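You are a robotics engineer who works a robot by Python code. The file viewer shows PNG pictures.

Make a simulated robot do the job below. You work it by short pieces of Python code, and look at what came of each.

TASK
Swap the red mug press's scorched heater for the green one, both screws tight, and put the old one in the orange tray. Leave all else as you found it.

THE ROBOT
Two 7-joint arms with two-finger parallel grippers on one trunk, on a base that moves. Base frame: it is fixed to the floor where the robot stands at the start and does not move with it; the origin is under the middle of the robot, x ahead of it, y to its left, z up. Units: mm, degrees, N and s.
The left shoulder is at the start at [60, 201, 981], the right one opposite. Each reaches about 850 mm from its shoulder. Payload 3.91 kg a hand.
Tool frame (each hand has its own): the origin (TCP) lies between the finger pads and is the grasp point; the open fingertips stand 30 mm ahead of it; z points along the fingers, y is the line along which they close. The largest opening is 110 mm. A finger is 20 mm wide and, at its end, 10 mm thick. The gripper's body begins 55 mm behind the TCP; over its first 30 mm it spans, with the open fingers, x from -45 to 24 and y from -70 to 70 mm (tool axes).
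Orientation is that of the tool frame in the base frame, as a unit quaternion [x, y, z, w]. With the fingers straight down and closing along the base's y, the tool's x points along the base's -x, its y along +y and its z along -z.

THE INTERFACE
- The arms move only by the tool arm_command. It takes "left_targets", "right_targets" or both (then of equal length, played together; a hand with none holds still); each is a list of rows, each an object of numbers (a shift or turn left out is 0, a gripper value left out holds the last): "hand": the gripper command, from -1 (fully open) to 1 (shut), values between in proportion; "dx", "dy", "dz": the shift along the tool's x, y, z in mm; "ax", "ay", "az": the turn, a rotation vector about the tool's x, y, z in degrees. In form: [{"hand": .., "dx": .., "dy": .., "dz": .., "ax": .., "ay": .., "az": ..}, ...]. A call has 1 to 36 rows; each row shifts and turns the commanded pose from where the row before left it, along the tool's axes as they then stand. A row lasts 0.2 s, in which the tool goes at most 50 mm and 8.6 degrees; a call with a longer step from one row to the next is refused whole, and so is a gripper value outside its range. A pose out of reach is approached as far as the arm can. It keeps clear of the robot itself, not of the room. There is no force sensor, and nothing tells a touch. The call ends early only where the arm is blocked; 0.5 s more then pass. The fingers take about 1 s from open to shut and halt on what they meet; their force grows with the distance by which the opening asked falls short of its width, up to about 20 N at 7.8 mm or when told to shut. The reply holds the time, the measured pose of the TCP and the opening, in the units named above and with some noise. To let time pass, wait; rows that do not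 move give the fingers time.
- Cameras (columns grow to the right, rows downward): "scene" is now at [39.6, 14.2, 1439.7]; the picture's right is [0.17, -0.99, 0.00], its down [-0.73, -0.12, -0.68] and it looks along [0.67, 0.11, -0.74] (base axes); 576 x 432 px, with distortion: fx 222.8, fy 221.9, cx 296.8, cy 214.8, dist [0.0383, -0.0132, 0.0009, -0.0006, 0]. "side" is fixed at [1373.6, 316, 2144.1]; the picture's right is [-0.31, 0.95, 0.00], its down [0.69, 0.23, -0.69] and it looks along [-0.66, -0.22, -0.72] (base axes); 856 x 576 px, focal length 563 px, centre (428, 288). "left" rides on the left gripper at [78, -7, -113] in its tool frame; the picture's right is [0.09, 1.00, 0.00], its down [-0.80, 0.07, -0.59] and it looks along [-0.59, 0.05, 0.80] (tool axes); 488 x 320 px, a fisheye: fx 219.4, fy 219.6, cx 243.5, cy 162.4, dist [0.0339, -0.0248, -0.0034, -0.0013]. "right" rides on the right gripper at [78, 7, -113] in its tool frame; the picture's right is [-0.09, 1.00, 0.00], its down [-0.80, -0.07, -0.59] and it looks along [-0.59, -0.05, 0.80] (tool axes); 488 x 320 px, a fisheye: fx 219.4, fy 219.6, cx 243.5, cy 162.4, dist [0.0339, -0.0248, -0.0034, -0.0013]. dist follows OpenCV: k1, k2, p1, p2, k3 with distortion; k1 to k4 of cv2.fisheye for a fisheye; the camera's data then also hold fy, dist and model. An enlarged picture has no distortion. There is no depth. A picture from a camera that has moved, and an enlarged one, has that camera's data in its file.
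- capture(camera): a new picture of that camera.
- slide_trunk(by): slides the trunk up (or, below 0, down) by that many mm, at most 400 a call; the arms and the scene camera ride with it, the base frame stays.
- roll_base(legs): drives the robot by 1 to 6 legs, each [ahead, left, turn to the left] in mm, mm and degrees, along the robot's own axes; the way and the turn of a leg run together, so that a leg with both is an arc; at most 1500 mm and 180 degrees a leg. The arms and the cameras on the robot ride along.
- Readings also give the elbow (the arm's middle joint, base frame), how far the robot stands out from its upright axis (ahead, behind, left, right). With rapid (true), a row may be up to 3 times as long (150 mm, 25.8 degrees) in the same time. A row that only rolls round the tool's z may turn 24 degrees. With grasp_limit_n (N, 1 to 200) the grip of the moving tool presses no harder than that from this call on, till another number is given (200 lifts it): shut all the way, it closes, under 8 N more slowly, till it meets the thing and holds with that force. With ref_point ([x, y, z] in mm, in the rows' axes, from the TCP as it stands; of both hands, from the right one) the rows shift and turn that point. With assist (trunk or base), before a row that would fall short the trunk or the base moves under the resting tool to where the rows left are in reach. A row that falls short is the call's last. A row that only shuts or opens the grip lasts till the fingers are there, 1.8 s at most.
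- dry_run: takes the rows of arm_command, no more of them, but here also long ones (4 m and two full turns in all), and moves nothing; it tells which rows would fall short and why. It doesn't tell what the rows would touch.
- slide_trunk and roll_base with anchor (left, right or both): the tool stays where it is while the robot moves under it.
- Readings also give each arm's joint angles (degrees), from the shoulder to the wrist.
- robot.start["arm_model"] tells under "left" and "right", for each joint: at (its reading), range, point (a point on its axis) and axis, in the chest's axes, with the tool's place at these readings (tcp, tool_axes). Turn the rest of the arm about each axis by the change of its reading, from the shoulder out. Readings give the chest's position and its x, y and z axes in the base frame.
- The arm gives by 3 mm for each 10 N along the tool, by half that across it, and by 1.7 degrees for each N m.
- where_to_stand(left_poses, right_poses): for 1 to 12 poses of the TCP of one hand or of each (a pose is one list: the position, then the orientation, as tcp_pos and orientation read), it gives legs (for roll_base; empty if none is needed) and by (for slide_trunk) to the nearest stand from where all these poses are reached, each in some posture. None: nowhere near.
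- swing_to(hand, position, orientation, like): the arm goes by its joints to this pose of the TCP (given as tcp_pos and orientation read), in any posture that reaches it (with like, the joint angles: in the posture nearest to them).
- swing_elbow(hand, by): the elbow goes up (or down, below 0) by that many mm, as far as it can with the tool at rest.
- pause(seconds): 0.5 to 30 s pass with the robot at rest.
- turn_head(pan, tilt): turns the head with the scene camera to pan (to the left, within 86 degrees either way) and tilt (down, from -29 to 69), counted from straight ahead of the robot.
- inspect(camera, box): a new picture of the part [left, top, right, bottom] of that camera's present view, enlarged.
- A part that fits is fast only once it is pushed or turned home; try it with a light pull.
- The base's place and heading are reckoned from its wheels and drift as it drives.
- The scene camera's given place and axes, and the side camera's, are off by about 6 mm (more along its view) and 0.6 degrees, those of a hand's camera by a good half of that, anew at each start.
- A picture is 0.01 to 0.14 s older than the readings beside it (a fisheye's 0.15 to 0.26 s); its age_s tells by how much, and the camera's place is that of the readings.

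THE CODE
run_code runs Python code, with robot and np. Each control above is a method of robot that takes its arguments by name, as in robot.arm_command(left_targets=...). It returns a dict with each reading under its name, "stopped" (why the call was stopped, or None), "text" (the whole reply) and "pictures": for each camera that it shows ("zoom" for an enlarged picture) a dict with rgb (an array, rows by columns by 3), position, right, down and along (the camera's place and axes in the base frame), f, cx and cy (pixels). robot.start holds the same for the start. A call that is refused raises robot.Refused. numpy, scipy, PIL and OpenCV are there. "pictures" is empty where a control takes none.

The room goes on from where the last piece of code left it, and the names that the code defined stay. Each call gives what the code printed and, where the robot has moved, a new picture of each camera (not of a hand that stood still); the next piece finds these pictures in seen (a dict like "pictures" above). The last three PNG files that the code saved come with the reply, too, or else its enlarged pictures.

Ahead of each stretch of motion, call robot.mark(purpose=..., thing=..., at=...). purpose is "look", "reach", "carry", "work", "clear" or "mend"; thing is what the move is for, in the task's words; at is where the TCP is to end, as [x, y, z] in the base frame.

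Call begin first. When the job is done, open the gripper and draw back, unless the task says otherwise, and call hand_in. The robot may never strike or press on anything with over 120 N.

Request:
begin()

```text
The code runs in /workdir/runs/start0.
time: 0.0
left_tcp_pos: [471.9, 242.2, 1057.2]
left_orientation: [0.0, 1.0, 0.0, 0.001]
left_grip_width: 109.9
left_joint angles: [-7.6, 20.3, 0.0, 77.9, -19.9, 85.4, 9.9]
left_elbow: [179.1, 297.2, 1284.8]
right_tcp_pos: [361.5, -99.7, 1120.1]
right_orientation: [0.0, 1.0, -0.001, 0.001]
right_grip_width: 110.0
right_joint angles: [-27.0, 11.8, 8.7, 86.8, -17.7, 93.8, 36.5]
right_elbow: [121.5, -284.7, 1302.9]
trunk travel left (down, up): [-425.0, 165.0]
robot x, y, heading: [1.8, -1.1, -0.1]
stands out: [517.0, 289.0, 362.0, 361.0]
chest position: [-8.1, 0.4, 981.6]
chest axes: [[1.0, 0.0, 0.0083], [0.0, 1.0, -0.0002], [-0.0083, 0.0002, 1.0]]
head pan, tilt: [9.6, 48.0]
at 0 s; pictures: scene, right, left, side
```

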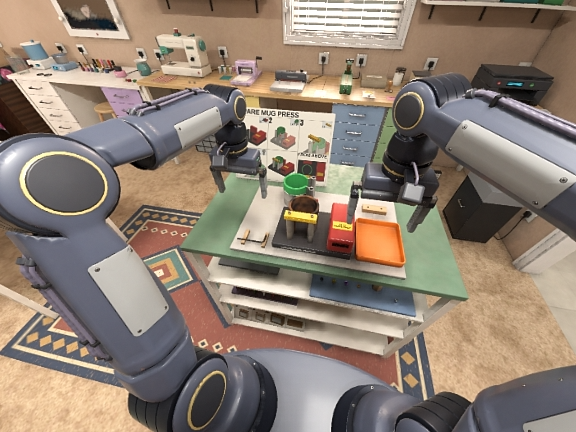

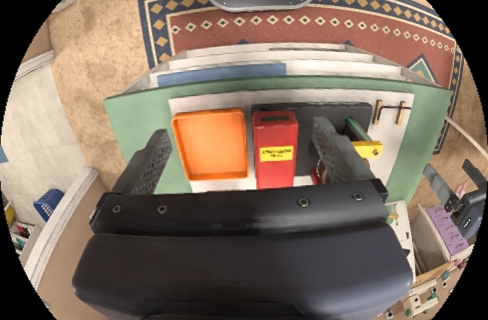

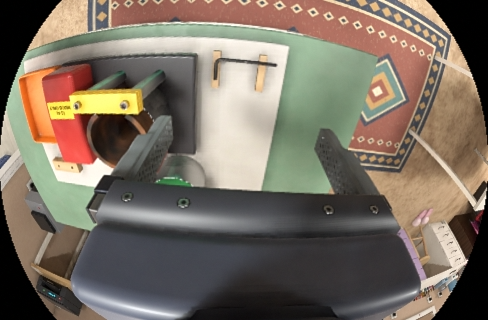

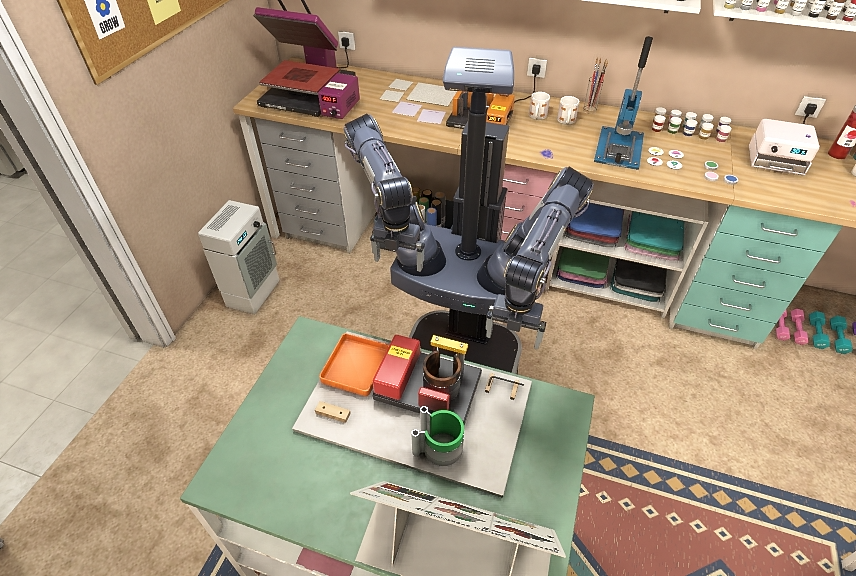

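```python
from PIL import Image
import cv2
def save(p,name,scale=1):
    im=Image.fromarray(p['rgb'])
    if scale!=1: im=im.resize((int(im.width*scale),int(im.height*scale)),Image.LANCZOS)
    im.save(name)
r=robot.inspect(camera='scene',box=[230,100,345,190]); card=r['pictures']['zoom']; save(card,'card.png')
r=robot.inspect(camera='scene',box=[230,165,410,285]); z1=r['pictures']['zoom']; save(z1,'z1.png')
r=robot.inspect(camera='side',box=[300,320,540,490]); z2=r['pictures']['zoom']; save(z2,'z2.png')
print(r['text']); print({k:v for k,v in z2.items() if k!='rgb'}, z2['rgb'].shape)
print(robot.start['arm_model'])
```

```text
3.39 times; it has an f, cx and cy of its own
{'position': array([1373.6,  316. , 2144.1]), 'right': array([-0.3123,  0.95  ,  0.    ]), 'down': array([ 0.6859,  0.2255, -0.6919]), 'along': array([-0.6572, -0.2161, -0.722 ]), 'f': 1908.5, 'cx': 455.1, 'cy': -108.4, 'age_s': 0.054} (576, 856, 3)
{'left': {'at': [-7.59, 20.26, 0.0, 77.86, -19.88, 85.37, 9.88], 'range': [[-129.0, 129.0], [-84.0, 118.0], [-147.0, 147.0], [2.0, 152.0], [-164.0, 164.0], [-115.0, 115.0], [-172.0, 172.0]], 'point': [[66.9, 146.0, -153.0], [68.2, 201.2, -1.8], [103.7, 229.4, 88.9], [186.7, 295.3, 300.4], [284.6, 278.2, 290.8], [492.7, 241.9, 270.4], [491.6, 241.9, 200.5]], 'axis': [[0.0078, 0.3427, 0.9394], [0.1292, 0.9312, -0.3408], [-0.3508, -0.2785, -0.8941], [0.1291, 0.9312, -0.3407], [-0.9806, 0.1711, 0.0961], [0.1717, 0.9851, -0.0024], [0.0156, -0.0003, 0.9999]], 'slides': [False, False, False, False, False, False, False], 'tcp': [489.5, 242.0, 65.5], 'tool_axes': [[-0.9999, 0.0001, 0.0156], [0.0001, 1.0, 0.0003], [-0.0156, 0.0003, -0.9999]]}, 'right': {'at': [-26.99, 11.82, 8.72, 86.76, -17.74, 93.8, 36.53], 'range': [[-129.0, 129.0], [-84.0, 118.0], [-147.0, 147.0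], [2.0, 152.0], [-164.0, 164.0], [-115.0, 115.0], [-172.0, 172.0]], 'point': [[66.9, -146.4, -153.0], [68.2, -201.6, -1.9], [87.5, -226.8, 94.4], [132.6, -285.6, 319.1], [212.7, -226.4, 324.5], [383.0, -100.4, 335.9], [382.0, -100.4, 266.0]], 'axis': [[-0.0078, 0.3431, -0.9393], [-0.4512, 0.837, 0.3095], [0.1905, -0.2485, 0.9497], [-0.5782, 0.7534, 0.3131], [0.8028, 0.5938, 0.0539], [-0.595, 0.8037, 0.0093], [-0.0155, 0.0001, -0.9999]], 'slides': [False, False, False, False, False, False, False], 'tcp': [379.9, -100.4, 131.0], 'tool_axes': [[-0.9999, 0.0002, 0.0155], [0.0002, 1.0, 0.0001], [-0.0155, 0.0001, -0.9999]]}}
at 0 s; pictures: card.png, z1.png, z2.png
```

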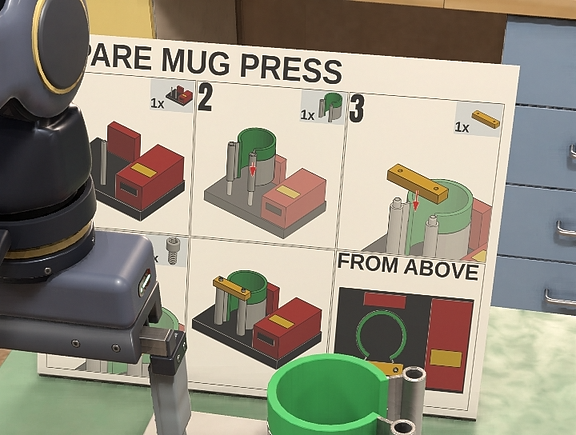

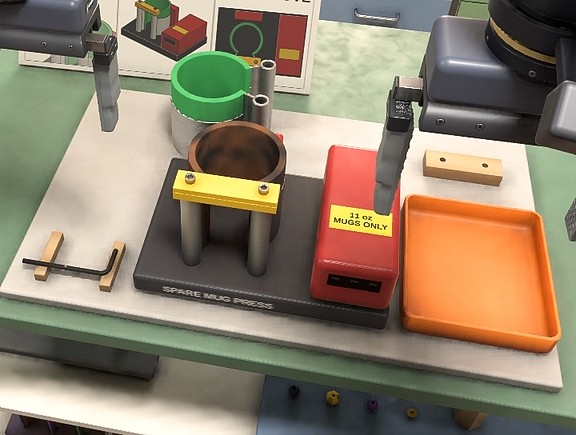

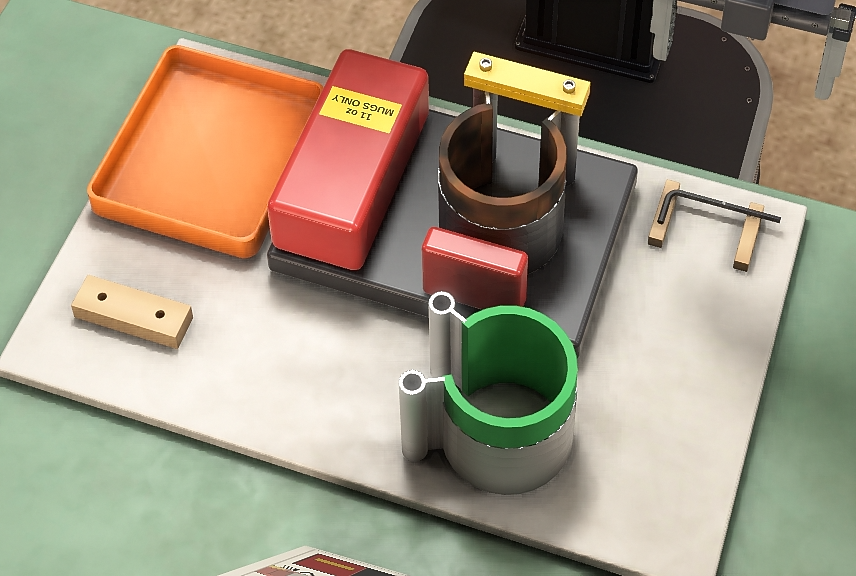

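```python
r=robot.inspect(camera='scene',box=[262,115,338,172]); save(r['pictures']['zoom'],'a.png',1.6)
r=robot.inspect(camera='scene',box=[236,140,312,197]); save(r['pictures']['zoom'],'b.png',1.6)
r=robot.inspect(camera='scene',box=[265,185,345,245]); zs=r['pictures']['zoom'];save(zs,'c.png',1.6)
```

```text
at 0 s; pictures: a.png, b.png, c.png
```

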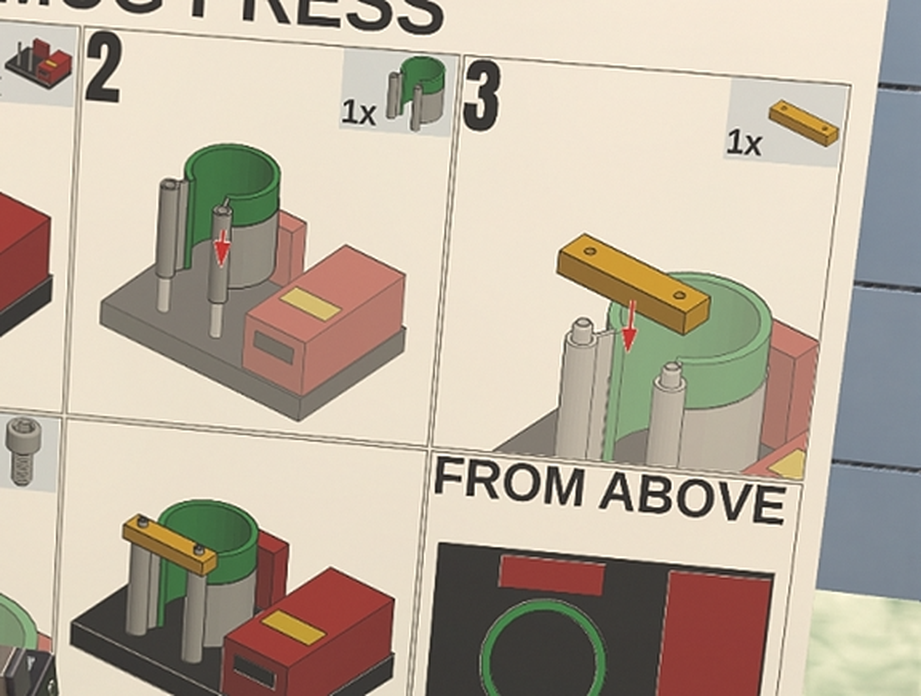

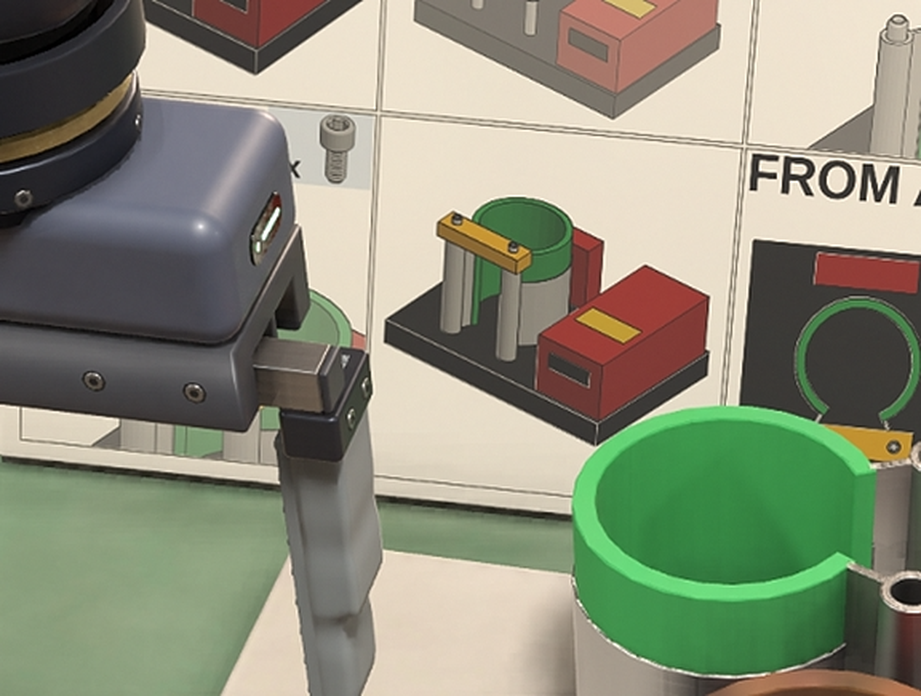

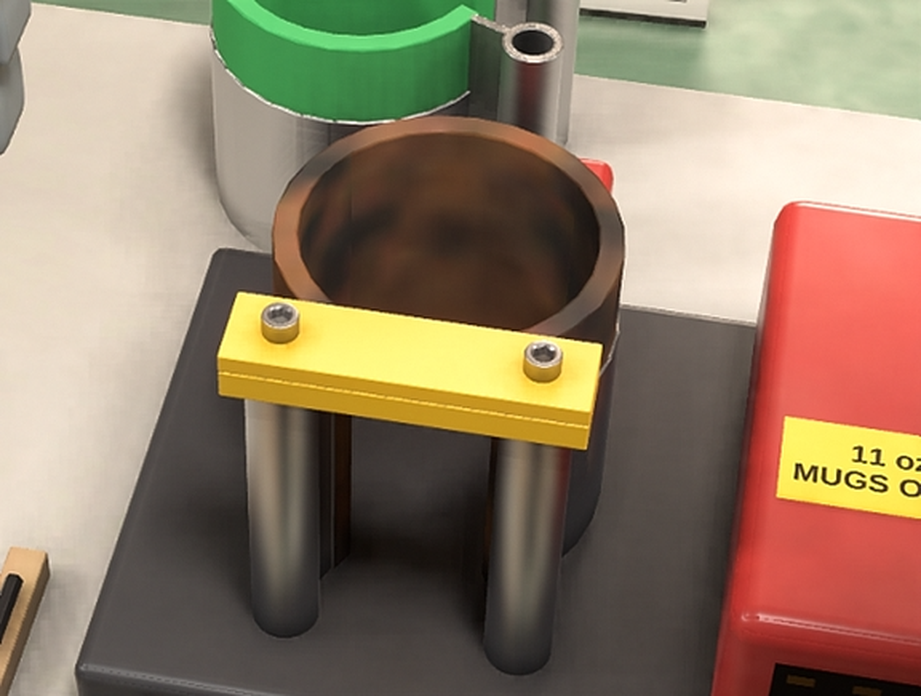

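```python
r=robot.inspect(camera='side',box=[400,325,530,415]); zd=r['pictures']['zoom'];save(zd,'a.png',1.4)
r=robot.inspect(camera='left',box=[50,50,200,180]); zl=r['pictures']['zoom'];save(zl,'b.png',2)
r=robot.inspect(camera='left',box=[190,30,300,110]); zk=r['pictures']['zoom'];save(zk,'c.png',2)
print({k:v for k,v in zl.items() if k!='rgb'}, zl['rgb'].shape)
print({k:v for k,v in robot.start['pictures']['left'].items() if k!='rgb'})
print(robot.start.keys())
```

```text
{'position': array([ 392.5,  235.3, 1169.9]), 'right': array([-8.810e-02,  9.961e-01,  1.000e-04]), 'down': array([0.8004, 0.0708, 0.5952]), 'along': array([ 0.5929,  0.0526, -0.8036]), 'f': 408.2, 'cx': 570.1, 'cy': 387.1, 'age_s': 0.234} (488, 488, 3)
{'position': array([ 392.5,  235.3, 1169.9]), 'right': array([-8.810e-02,  9.961e-01,  1.000e-04]), 'down': array([0.8004, 0.0708, 0.5952]), 'along': array([ 0.5929,  0.0526, -0.8036]), 'f': 219.4, 'cx': 243.5, 'cy': 162.4, 'fy': 219.6, 'dist': array([ 0.0339, -0.0248, -0.0034, -0.0013]), 'model': 'fisheye', 'age_s': 0.234}
dict_keys(['stopped', 'text', 'time', 'left_tcp_pos', 'left_orientation', 'left_grip_width', 'left_joint angles', 'left_elbow', 'right_tcp_pos', 'right_orientation', 'right_grip_width', 'right_joint angles', 'right_elbow', 'trunk travel left (down, up)', 'robot x, y, heading', 'stands out', 'chest position', 'chest axes', 'head pan, tilt', 'pictures', 'arm_model'])
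at 0 s; pictures: a.png, b.png, c.png
```

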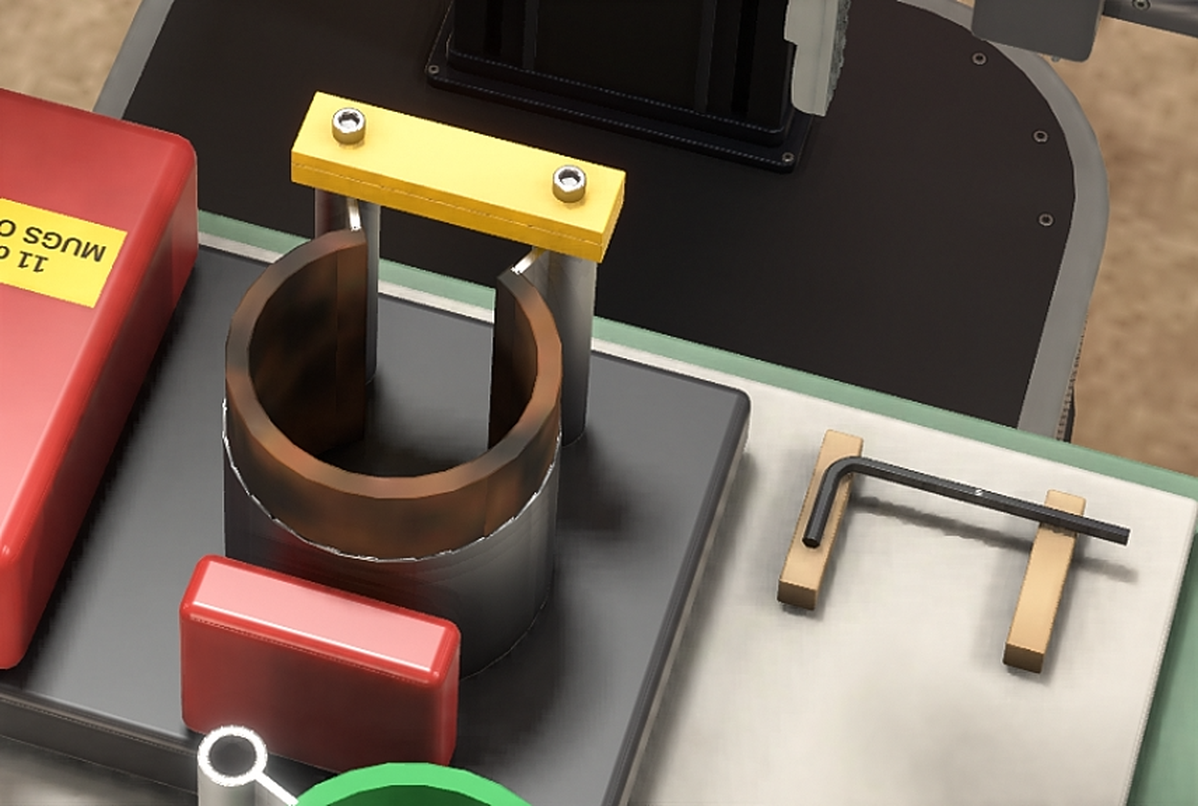

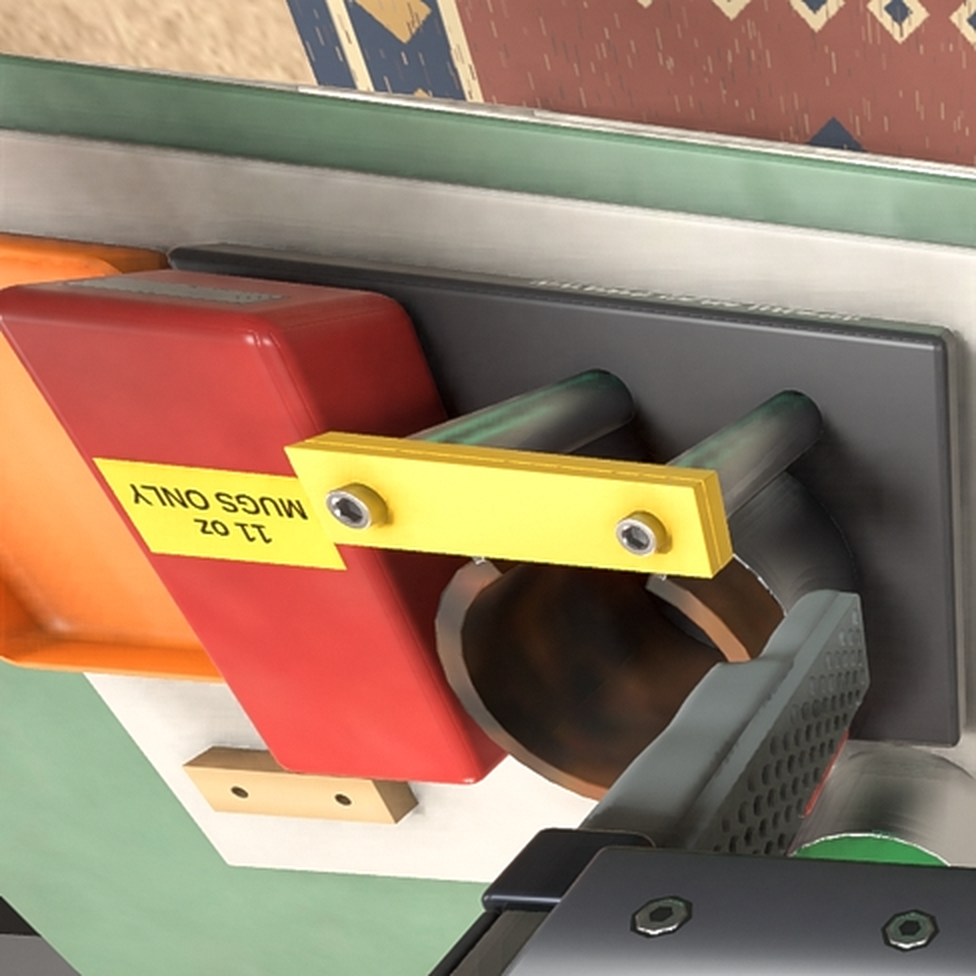

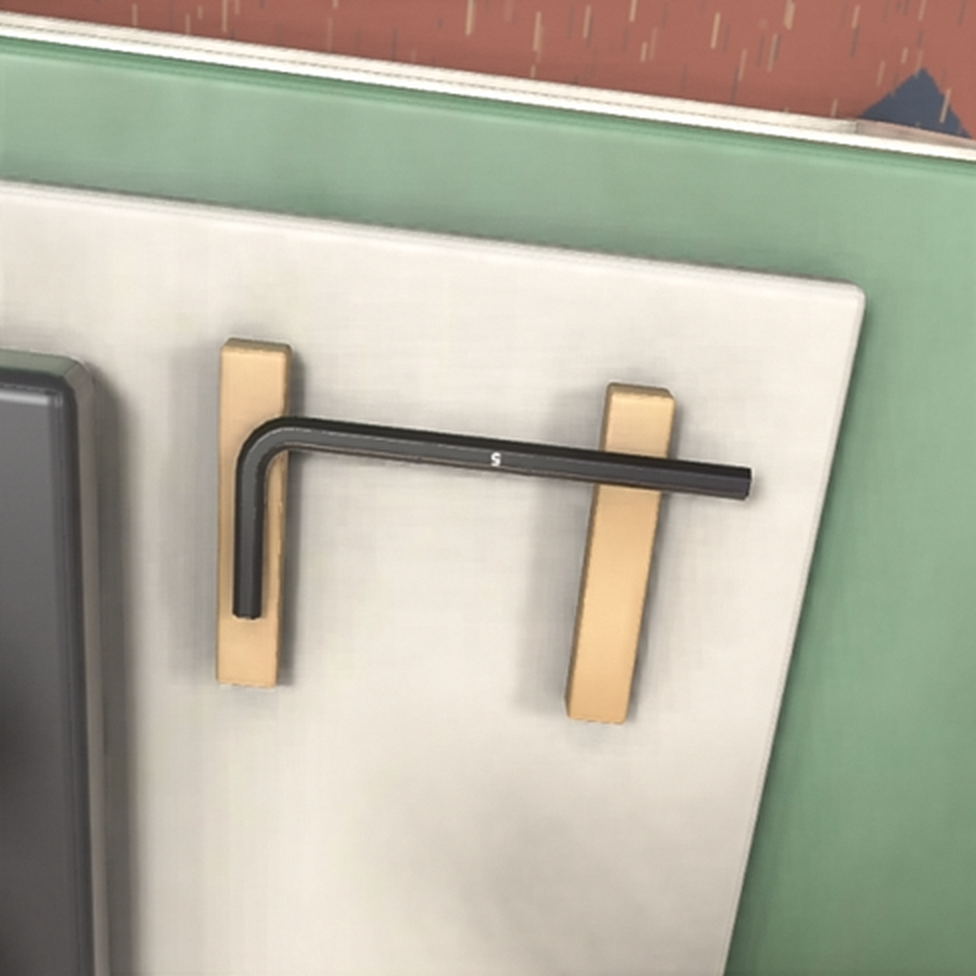

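```python
from scipy.spatial.transform import Rotation as Rot
from scipy.optimize import least_squares
np.set_printoptions(precision=2,suppress=True,linewidth=160)
Z={}
def zoom(cam,box,name,scale=1,fn=None):
    p=robot.inspect(camera=cam,box=[int(b) for b in box])['pictures']['zoom']; p['cam']=cam; Z[name]=p
    save(p,fn or (name+'.png'),scale); return p
def Rc(p): return np.array([p['right'],p['down'],p['along']]).T
def ray(p,u,v):
    if 'dist' in p:
        K=np.array([[p['f'],0,p['cx']],[0,p['fy'],p['cy']],[0,0,1.]])
        pt=np.array([[[u,v]]],float)
        q=(cv2.fisheye.undistortPoints(pt,K,np.array(p['dist'])) if p['model']=='fisheye' else cv2.undistortPoints(pt,K,np.array(p['dist'])))[0,0]
        d=np.array([q[0],q[1],1])
    else: d=np.array([(u-p['cx'])/p['f'],(v-p['cy'])/p['f'],1])
    d=Rc(p)@d; return np.array(p['position'],float),d/np.linalg.norm(d)
def proj(p,X):
    X=np.atleast_2d(np.array(X,float)); c=(X-p['position'])@Rc(p)
    if 'dist' in p:
        K=np.array([[p['f'],0,p['cx']],[0,p['fy'],p['cy']],[0,0,1.]])
        if p['model']=='fisheye': o=cv2.fisheye.projectPoints(c[:,None,:],np.zeros(3),np.zeros(3),K,np.array(p['dist']))[0][:,0]
        else: o=cv2.projectPoints(c,np.zeros(3),np.zeros(3),K,np.array(p['dist']))[0][:,0]
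    else: o=np.c_[p['f']*c[:,0]/c[:,2]+p['cx'],p['f']*c[:,1]/c[:,2]+p['cy']]
    return o[0] if len(o)==1 else o
def onz(p,u,v,z):
    o,d=ray(p,u,v); return o+d*(z-o[2])/d[2]
def tri(obs):
    A=np.zeros((3,3));b=np.zeros(3);rs=[ray(*o) for o in obs]
    for o,d in rs:
        M=np.eye(3)-np.outer(d,d);A+=M;b+=M@o
    X=np.linalg.solve(A,b)
    return X,np.array([np.linalg.norm(np.cross(X-o,d)) for o,d in rs])
Z['zs']=zs;Z['zd']=zd;Z['zl']=zl;Z['zk']=zk;Z['z1']=z1;Z['z2']=z2
for n in ['zs','zd','zl','zk','z1']: print(n,Z[n]['rgb'].shape,Z[n]['f'],Z[n]['cx'],Z[n]['cy'])
# screws
for a,b,c in [((280,316),(569,178),(637,537)),((543,355),(348,120),(348,508))]:
    print(tri([(zs,a[0]/1.6,a[1]/1.6),(zd,b[0]/1.4,b[1]/1.4),(zl,c[0]/2,c[1]/2)]))
zoom('right',[160,90,310,200],'r1',2)
zoom('right',[290,90,420,200],'r2',2)
```

```text
zs (435, 576, 3) 1605.4 229.0 216.1
zd (576, 856, 3) 3605.0 191.2 -236.8
zl (488, 488, 3) 408.2 570.1 387.1
zk (488, 488, 3) 841.1 236.9 639.7
z1 (435, 576, 3) 717.6 214.2 185.0
(array([475.25, 112.31, 967.  ]), array([3.64, 2.81, 3.98]))
(array([473.89,  43.91, 966.76]), array([2.94, 2.25, 3.58]))
at 0 s; pictures: r1.png, r2.png
```

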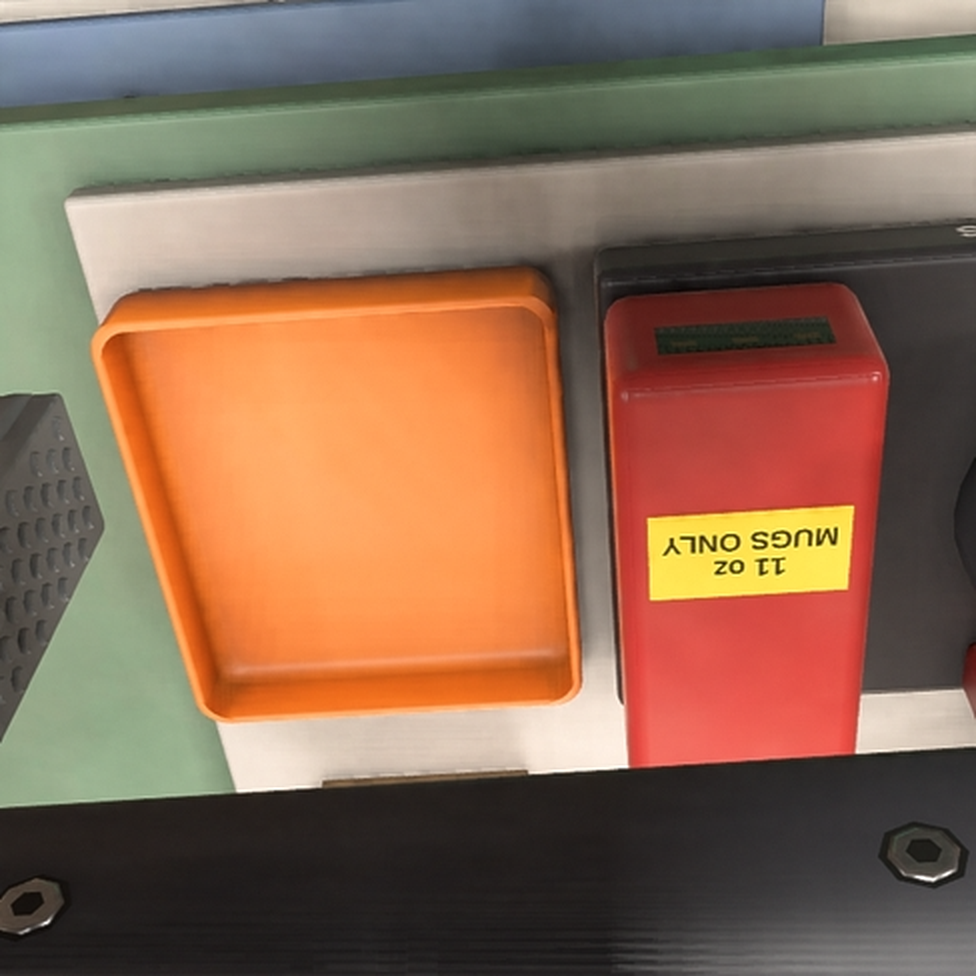

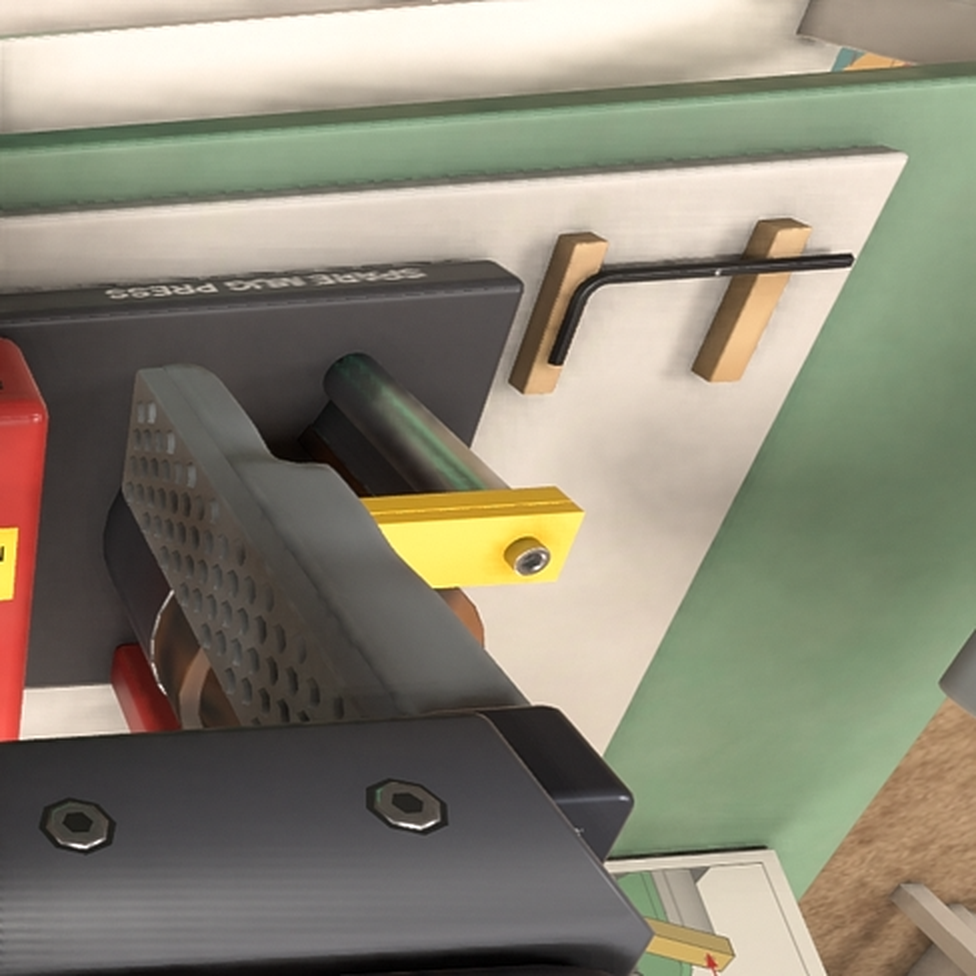

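```python
zoom('scene',[232,215,292,260],'s_key',1.8)
zoom('scene',[275,165,335,210],'s_green',1.8)
zoom('side',[385,390,495,470],'d_green',1.3)
```

```text
at 0 s; pictures: s_key.png, s_green.png, d_green.png
```

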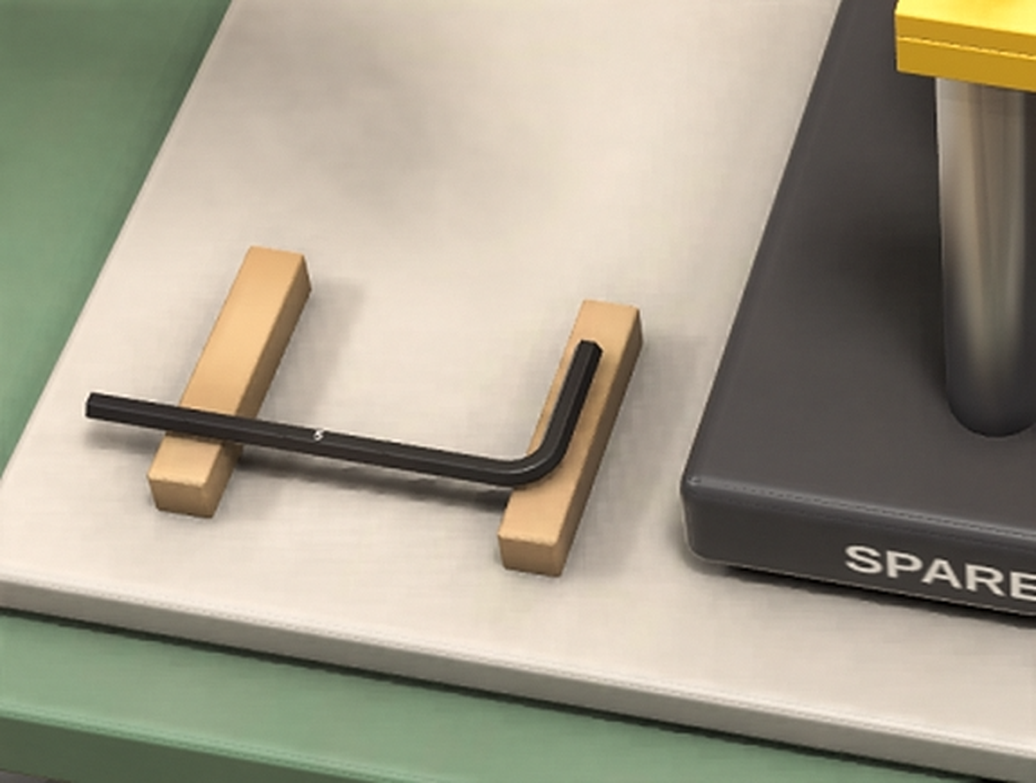

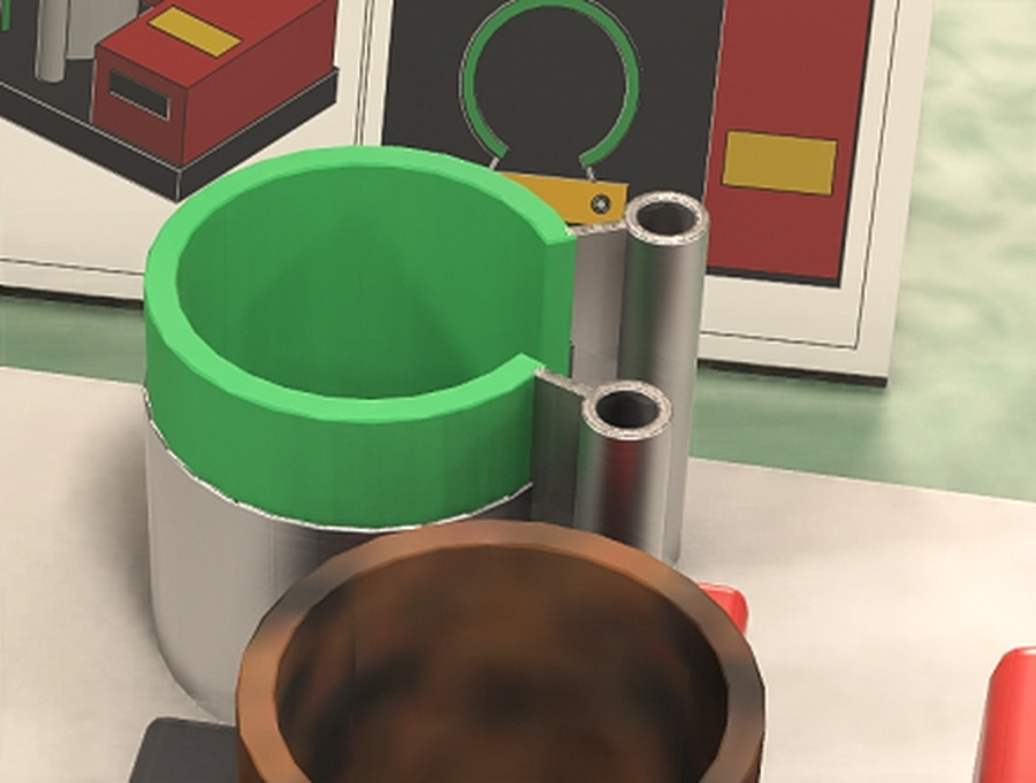

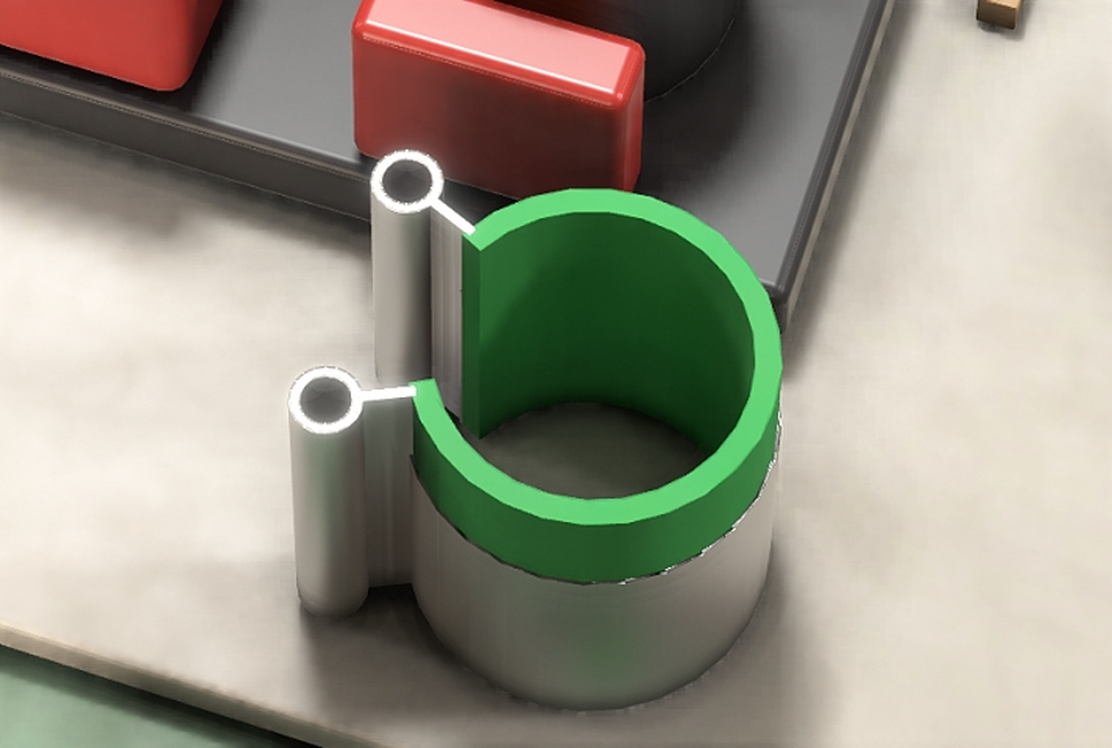

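```python
zoom('scene',[325,190,415,280],'s_tray',1.8)
zoom('side',[285,325,425,440],'d_tray',1.3)
zoom('side',[470,360,550,414],'d_key',1.3)
```

```text
at 0 s; pictures: s_tray.png, d_tray.png, d_key.png
```

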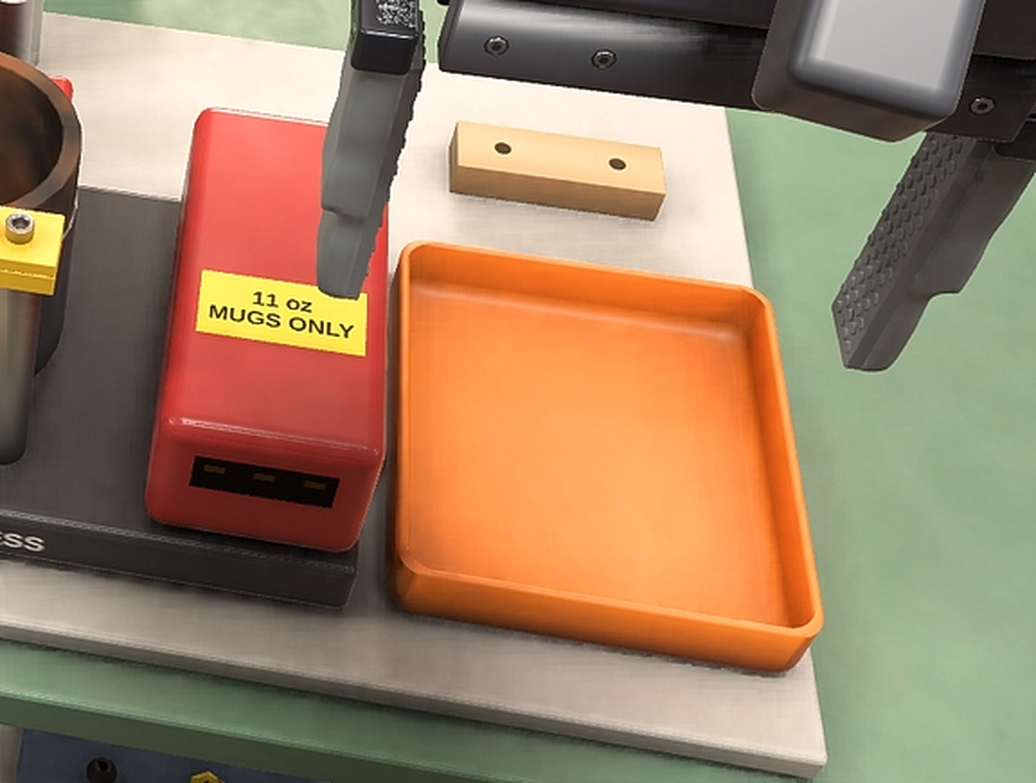

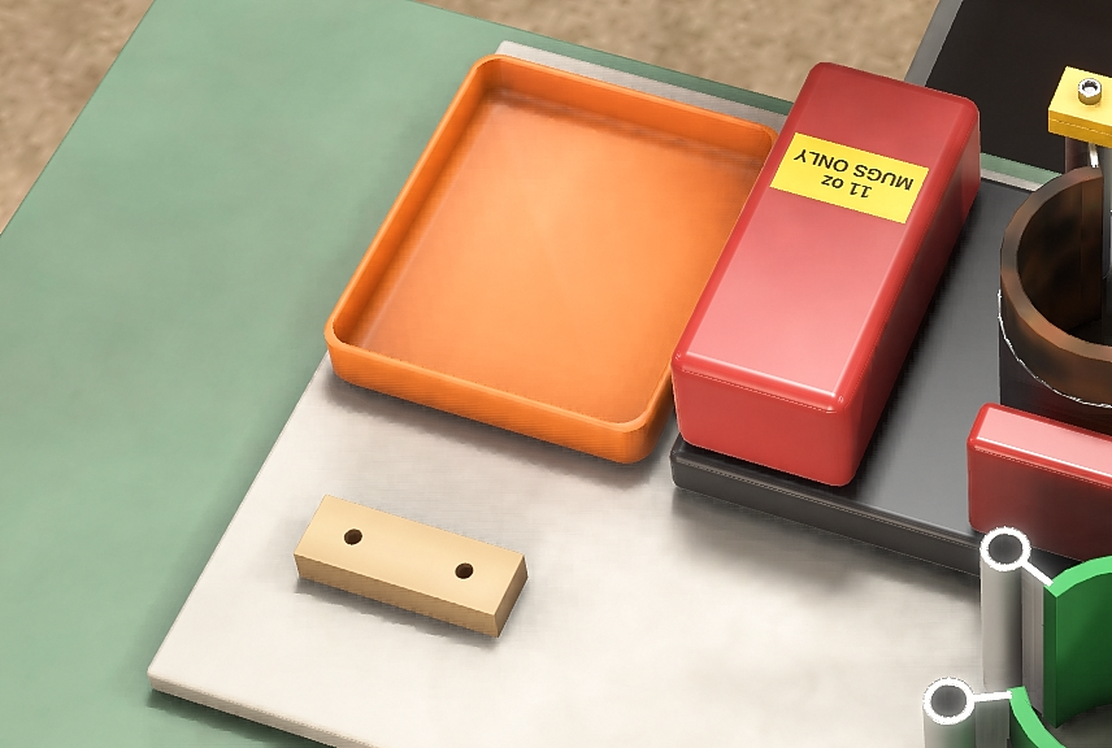

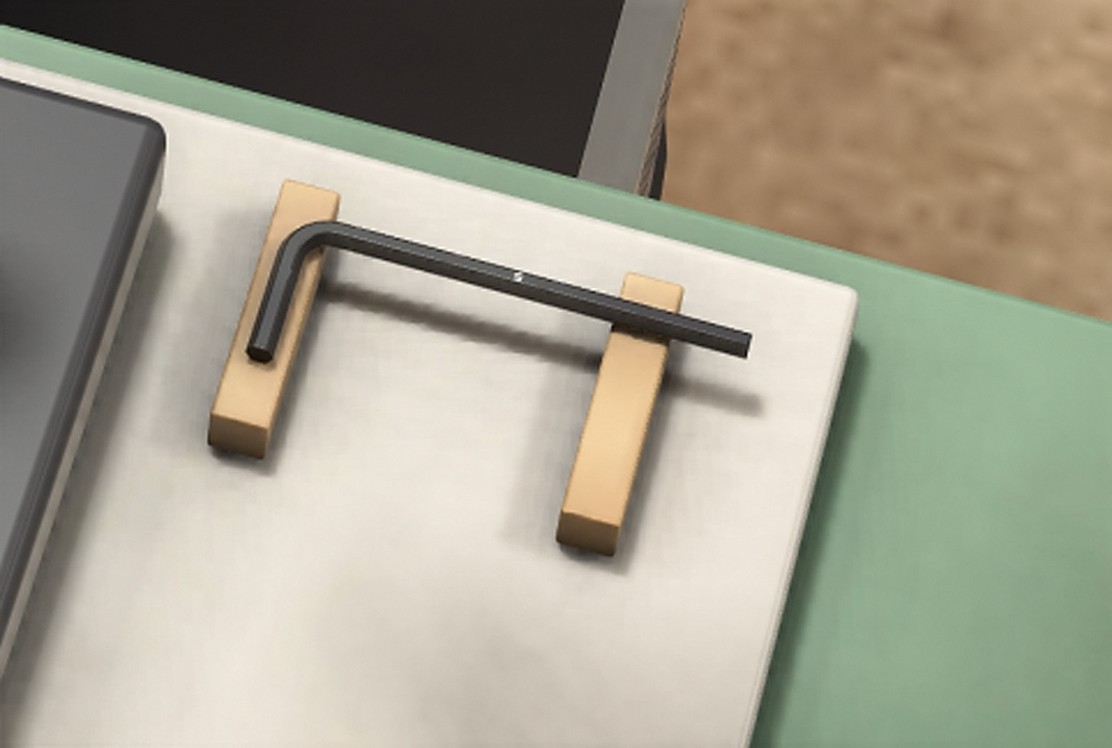

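```python
for n,c in [('zs','scene'),('zd','side'),('zl','left'),('zk','left'),('z1','scene'),('z2','side')]: Z[n]['cam']=c
OBS=[]
def ob(pic,s,**pts):
    for k,(u,v) in pts.items(): OBS.append((pic,k,u/s,v/s))
ob('zs',1.6,A=(280,316),B=(543,355),b_nl=(219,358),b_fl=(236,293),b_fr=(601,343),b_nr=(591,411),b_nl0=(219,394),b_nr0=(587,448))
ob('zd',1.4,A=(569,178),B=(348,120),b_nr=(316,92),b_fr=(292,151),b_fl=(602,230),b_nl=(625,171))
ob('zl',2,A=(637,537),B=(348,508),b_nr=(286,447),b_nl=(696,481),b_fl=(713,577),b_nl0=(718,470),h1=(239,793),h2=(343,800),l_nr=(93,459),l_fr=(150,553),l_fl=(345,569))
ob('r2',2,A=(531,559),b_nl=(584,511),b_fl=(556,581),b_nl0=(558,487),k5=(717,272),kL=(852,260),kS=(555,363),p_fl=(738,380),p_fr=(711,381),q_fl=(552,392),q_fr=(526,393))
ob('zk',2,k5=(496,459),kL=(749,483),kS=(246,615),p_fl=(624,722),p_fr=(568,717),q_fl=(275,686),q_fr=(217,681))
ob('s_key',1.8,k5=(318,435),kL=(89,404),kS=(591,346),p_fl=(251,246),p_fr=(303,254),q_fl=(584,300),q_fr=(638,308),p_nl=(148,477),p_nr=(208,486),q_nl=(499,536),q_nr=(560,545))
ob('d_key',1.3,k5=(518,276),kL=(748,345),kS=(259,353),p_fl=(617,525),p_fr=(561,511),q_fl=(267,426),q_fr=(212,413),p_nl=(683,284),p_nr=(627,271),q_nl=(339,192),q_nr=(285,179))
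ob('s_green',1.8,g_far=(667,218),g_near=(627,409))
ob('d_green',1.3,g_far=(326,399),g_near=(407,181))
ob('s_tray',1.8,h1=(618,163),h2=(503,148),l_fl=(201,269),l_nl=(196,331),l_nr=(365,355))
ob('d_tray',1.3,h1=(353,537),h2=(464,571),l_nr=(795,133),l_fr=(770,188),l_fl=(906,224),l_nl=(928,168))
ob('r1',2,l_nr=(648,517),l_nl=(854,505),l_fl=(849,589),l_fr=(650,600))
CAMS=['scene','side','left','right']
COR={c:np.zeros(6) for c in CAMS}
def corr(p,c6=None):
    c6=COR[p['cam']] if c6 is None else c6
    R0=Rc(p); U,_,Vt=np.linalg.svd(R0); R0=U@Vt
    R=R0@Rot.from_rotvec(np.radians(c6[3:])).as_matrix()
    q=dict(p); q['position']=np.array(p['position'])+R0@c6[:3]; q['right'],q['down'],q['along']=R.T; return q
PT={}
FIX=[]  # (pic, known 3D point, u, v, sigma_mm)
def BA(verbose=True):
    names=sorted({o[1] for o in OBS if sum(1 for x in OBS if x[1]==o[1])>1})
    obs=[o for o in OBS if o[1] in names]
    X0=[tri([(corr(Z[o[0]]),o[2],o[3]) for o in obs if o[1]==n])[0] for n in names]
    pics=sorted({o[0] for o in obs}|{o[0] for o in FIX})
    def f(x):
        C={c:x[6*i:6*i+6] for i,c in enumerate(CAMS)}; P=x[24:].reshape(-1,3); res=[]
        cp={n:corr(Z[n],C[Z[n]['cam']]) for n in pics}
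        for o in obs:
            p=cp[o[0]]; X=P[names.index(o[1])]; d=np.linalg.norm(X-p['position'])
            res+=list((proj(p,X)-o[2:4])*d/p['f']/0.35)
        for o in FIX:
            p=cp[o[0]]; X=o[1]; d=np.linalg.norm(X-p['position'])
            res+=list((proj(p,X)-o[2:4])*d/p['f']/o[4])
        for c in CAMS:
            k=1 if c in('scene','side') else 0.55
            res+=list(C[c][:3]/(np.array([3.5,3.5,6])*k))+list(C[c][3:]/(0.4*k))
        return np.array(res)
    s=least_squares(f,np.r_[np.concatenate([COR[c] for c in CAMS]),np.ravel(X0)],loss='soft_l1',f_scale=2)
    for i,c in enumerate(CAMS): COR[c]=s.x[6*i:6*i+6]
    for n,X in zip(names,s.x[24:].reshape(-1,3)): PT[n]=X
    r=s.fun[:2*len(obs)].reshape(-1,2)*0.35
    if verbose:
        print(COR); print('rms',np.sqrt((r**2).mean()))
        for o,e in zip(obs,r):
            if np.abs(e).max()>0.7: print(' big',o[:2],e)
        for n in names: print(n,PT[n])
        if FIX: print('fix',s.fun[2*len(obs):-24].reshape(-1,2))
    return s
s=BA()
```

```text
{'scene': array([-3.99,  4.88, -4.64,  0.94,  0.1 , -0.74]), 'side': array([-0.28,  2.14, -0.  , -0.13, -0.01,  0.37]), 'left': array([-4.48,  1.53,  1.87,  0.22,  0.56,  0.16]), 'right': array([ 2.04, -0.48, -3.55, -0.05,  0.02, -0.15])}
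rms 0.25236381053835427
 big ('zl', 'b_nl') [-0.64  1.06]
 big ('d_tray', 'l_fr') [-0.36 -0.74]
 big ('d_tray', 'l_fl') [-0.16 -0.72]
A [479.66 113.59 966.89]
B [478.64  45.39 967.16]
b_fl [491.48 127.36 961.55]
b_fr [490.82  31.79 961.6 ]
b_nl [467.54 127.62 960.78]
b_nl0 [467.93 127.91 947.22]
b_nr [467.1   31.78 961.07]
g_far [731.55  69.58 913.77]
g_near [663.82  69.51 913.98]
h1 [ 692.99 -204.18  831.91]
h2 [ 693.59 -154.07  831.57]
k5 [455.83 244.03 830.61]
kL [455.99 291.63 829.12]
kS [488.25 198.48 828.8 ]
l_fl [524.82 -20.09 907.4 ]
l_fr [524.54 -80.79 907.2 ]
l_nl [494.98 -20.21 906.93]
l_nr [494.62 -80.22 906.84]
p_fl [503.5  274.89 825.03]
p_fr [503.18 263.89 825.34]
p_nl [443.66 275.73 825.31]
p_nr [443.92 264.01 824.97]
q_fl [502.38 203.94 825.32]
q_fr [502.12 192.95 825.65]
q_nl [442.82 204.63 825.13]
q_nr [443.03 193.   824.88]
at 0 s; pictures: none, as the robot has not moved
```

```python
for i in range(4):
    r=robot.capture(camera='left'); p=r['pictures']['left']; print(list(r.keys()) if i==0 else '',r['text'][:200],p['position'],p['along']*100)
C=lambda n:corr(Z[n])
def zbelow(p,u,v,X):
    o,d=ray(p,u,v); t=((X[:2]-o[:2])@d[:2])/(d[:2]@d[:2]); return o+t*d
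print('mat',zbelow(C('s_key'),212/1.8,517/1.8,PT['p_nr']),zbelow(C('s_key'),559/1.8,577/1.8,PT['q_nr']),zbelow(C('d_key'),614/1.3,557/1.3,PT['p_fl']))
a=zoom('left',[305,115,365,175],'lf1'); b=zoom('left',[130,105,190,165],'lf2')
c=zoom('right',[135,115,195,175],'rf1'); d=zoom('right',[295,105,355,165],'rf2')
Image.fromarray(np.vstack([np.hstack([b['rgb'],a['rgb']]),np.hstack([c['rgb'],d['rgb']])])).save('f.png')
a=zoom('left',[112,92,136,116],'lA'); b=zoom('left',[66,93,90,117],'lB')
Image.fromarray(np.hstack([a['rgb'],b['rgb']])).save('g.png')
import os
for n in ['lf1','lf2','rf1','rf2','lA','lB']: os.remove(n+'.png')
```

```text
['stopped', 'text', 'taken', 'pictures'] taken [ 392.5  235.3 1169.9] [ 59.29   5.26 -80.36]
 taken [ 392.5  235.3 1169.9] [ 59.29   5.26 -80.36]
 taken [ 392.5  235.3 1169.9] [ 59.29   5.26 -80.36]
 taken [ 392.5  235.3 1169.9] [ 59.29   5.26 -80.36]
mat [443.68 264.41 814.93] [442.74 193.67 814.45] [503.47 275.44 814.33]
at 0 s; pictures: f.png, g.png
```

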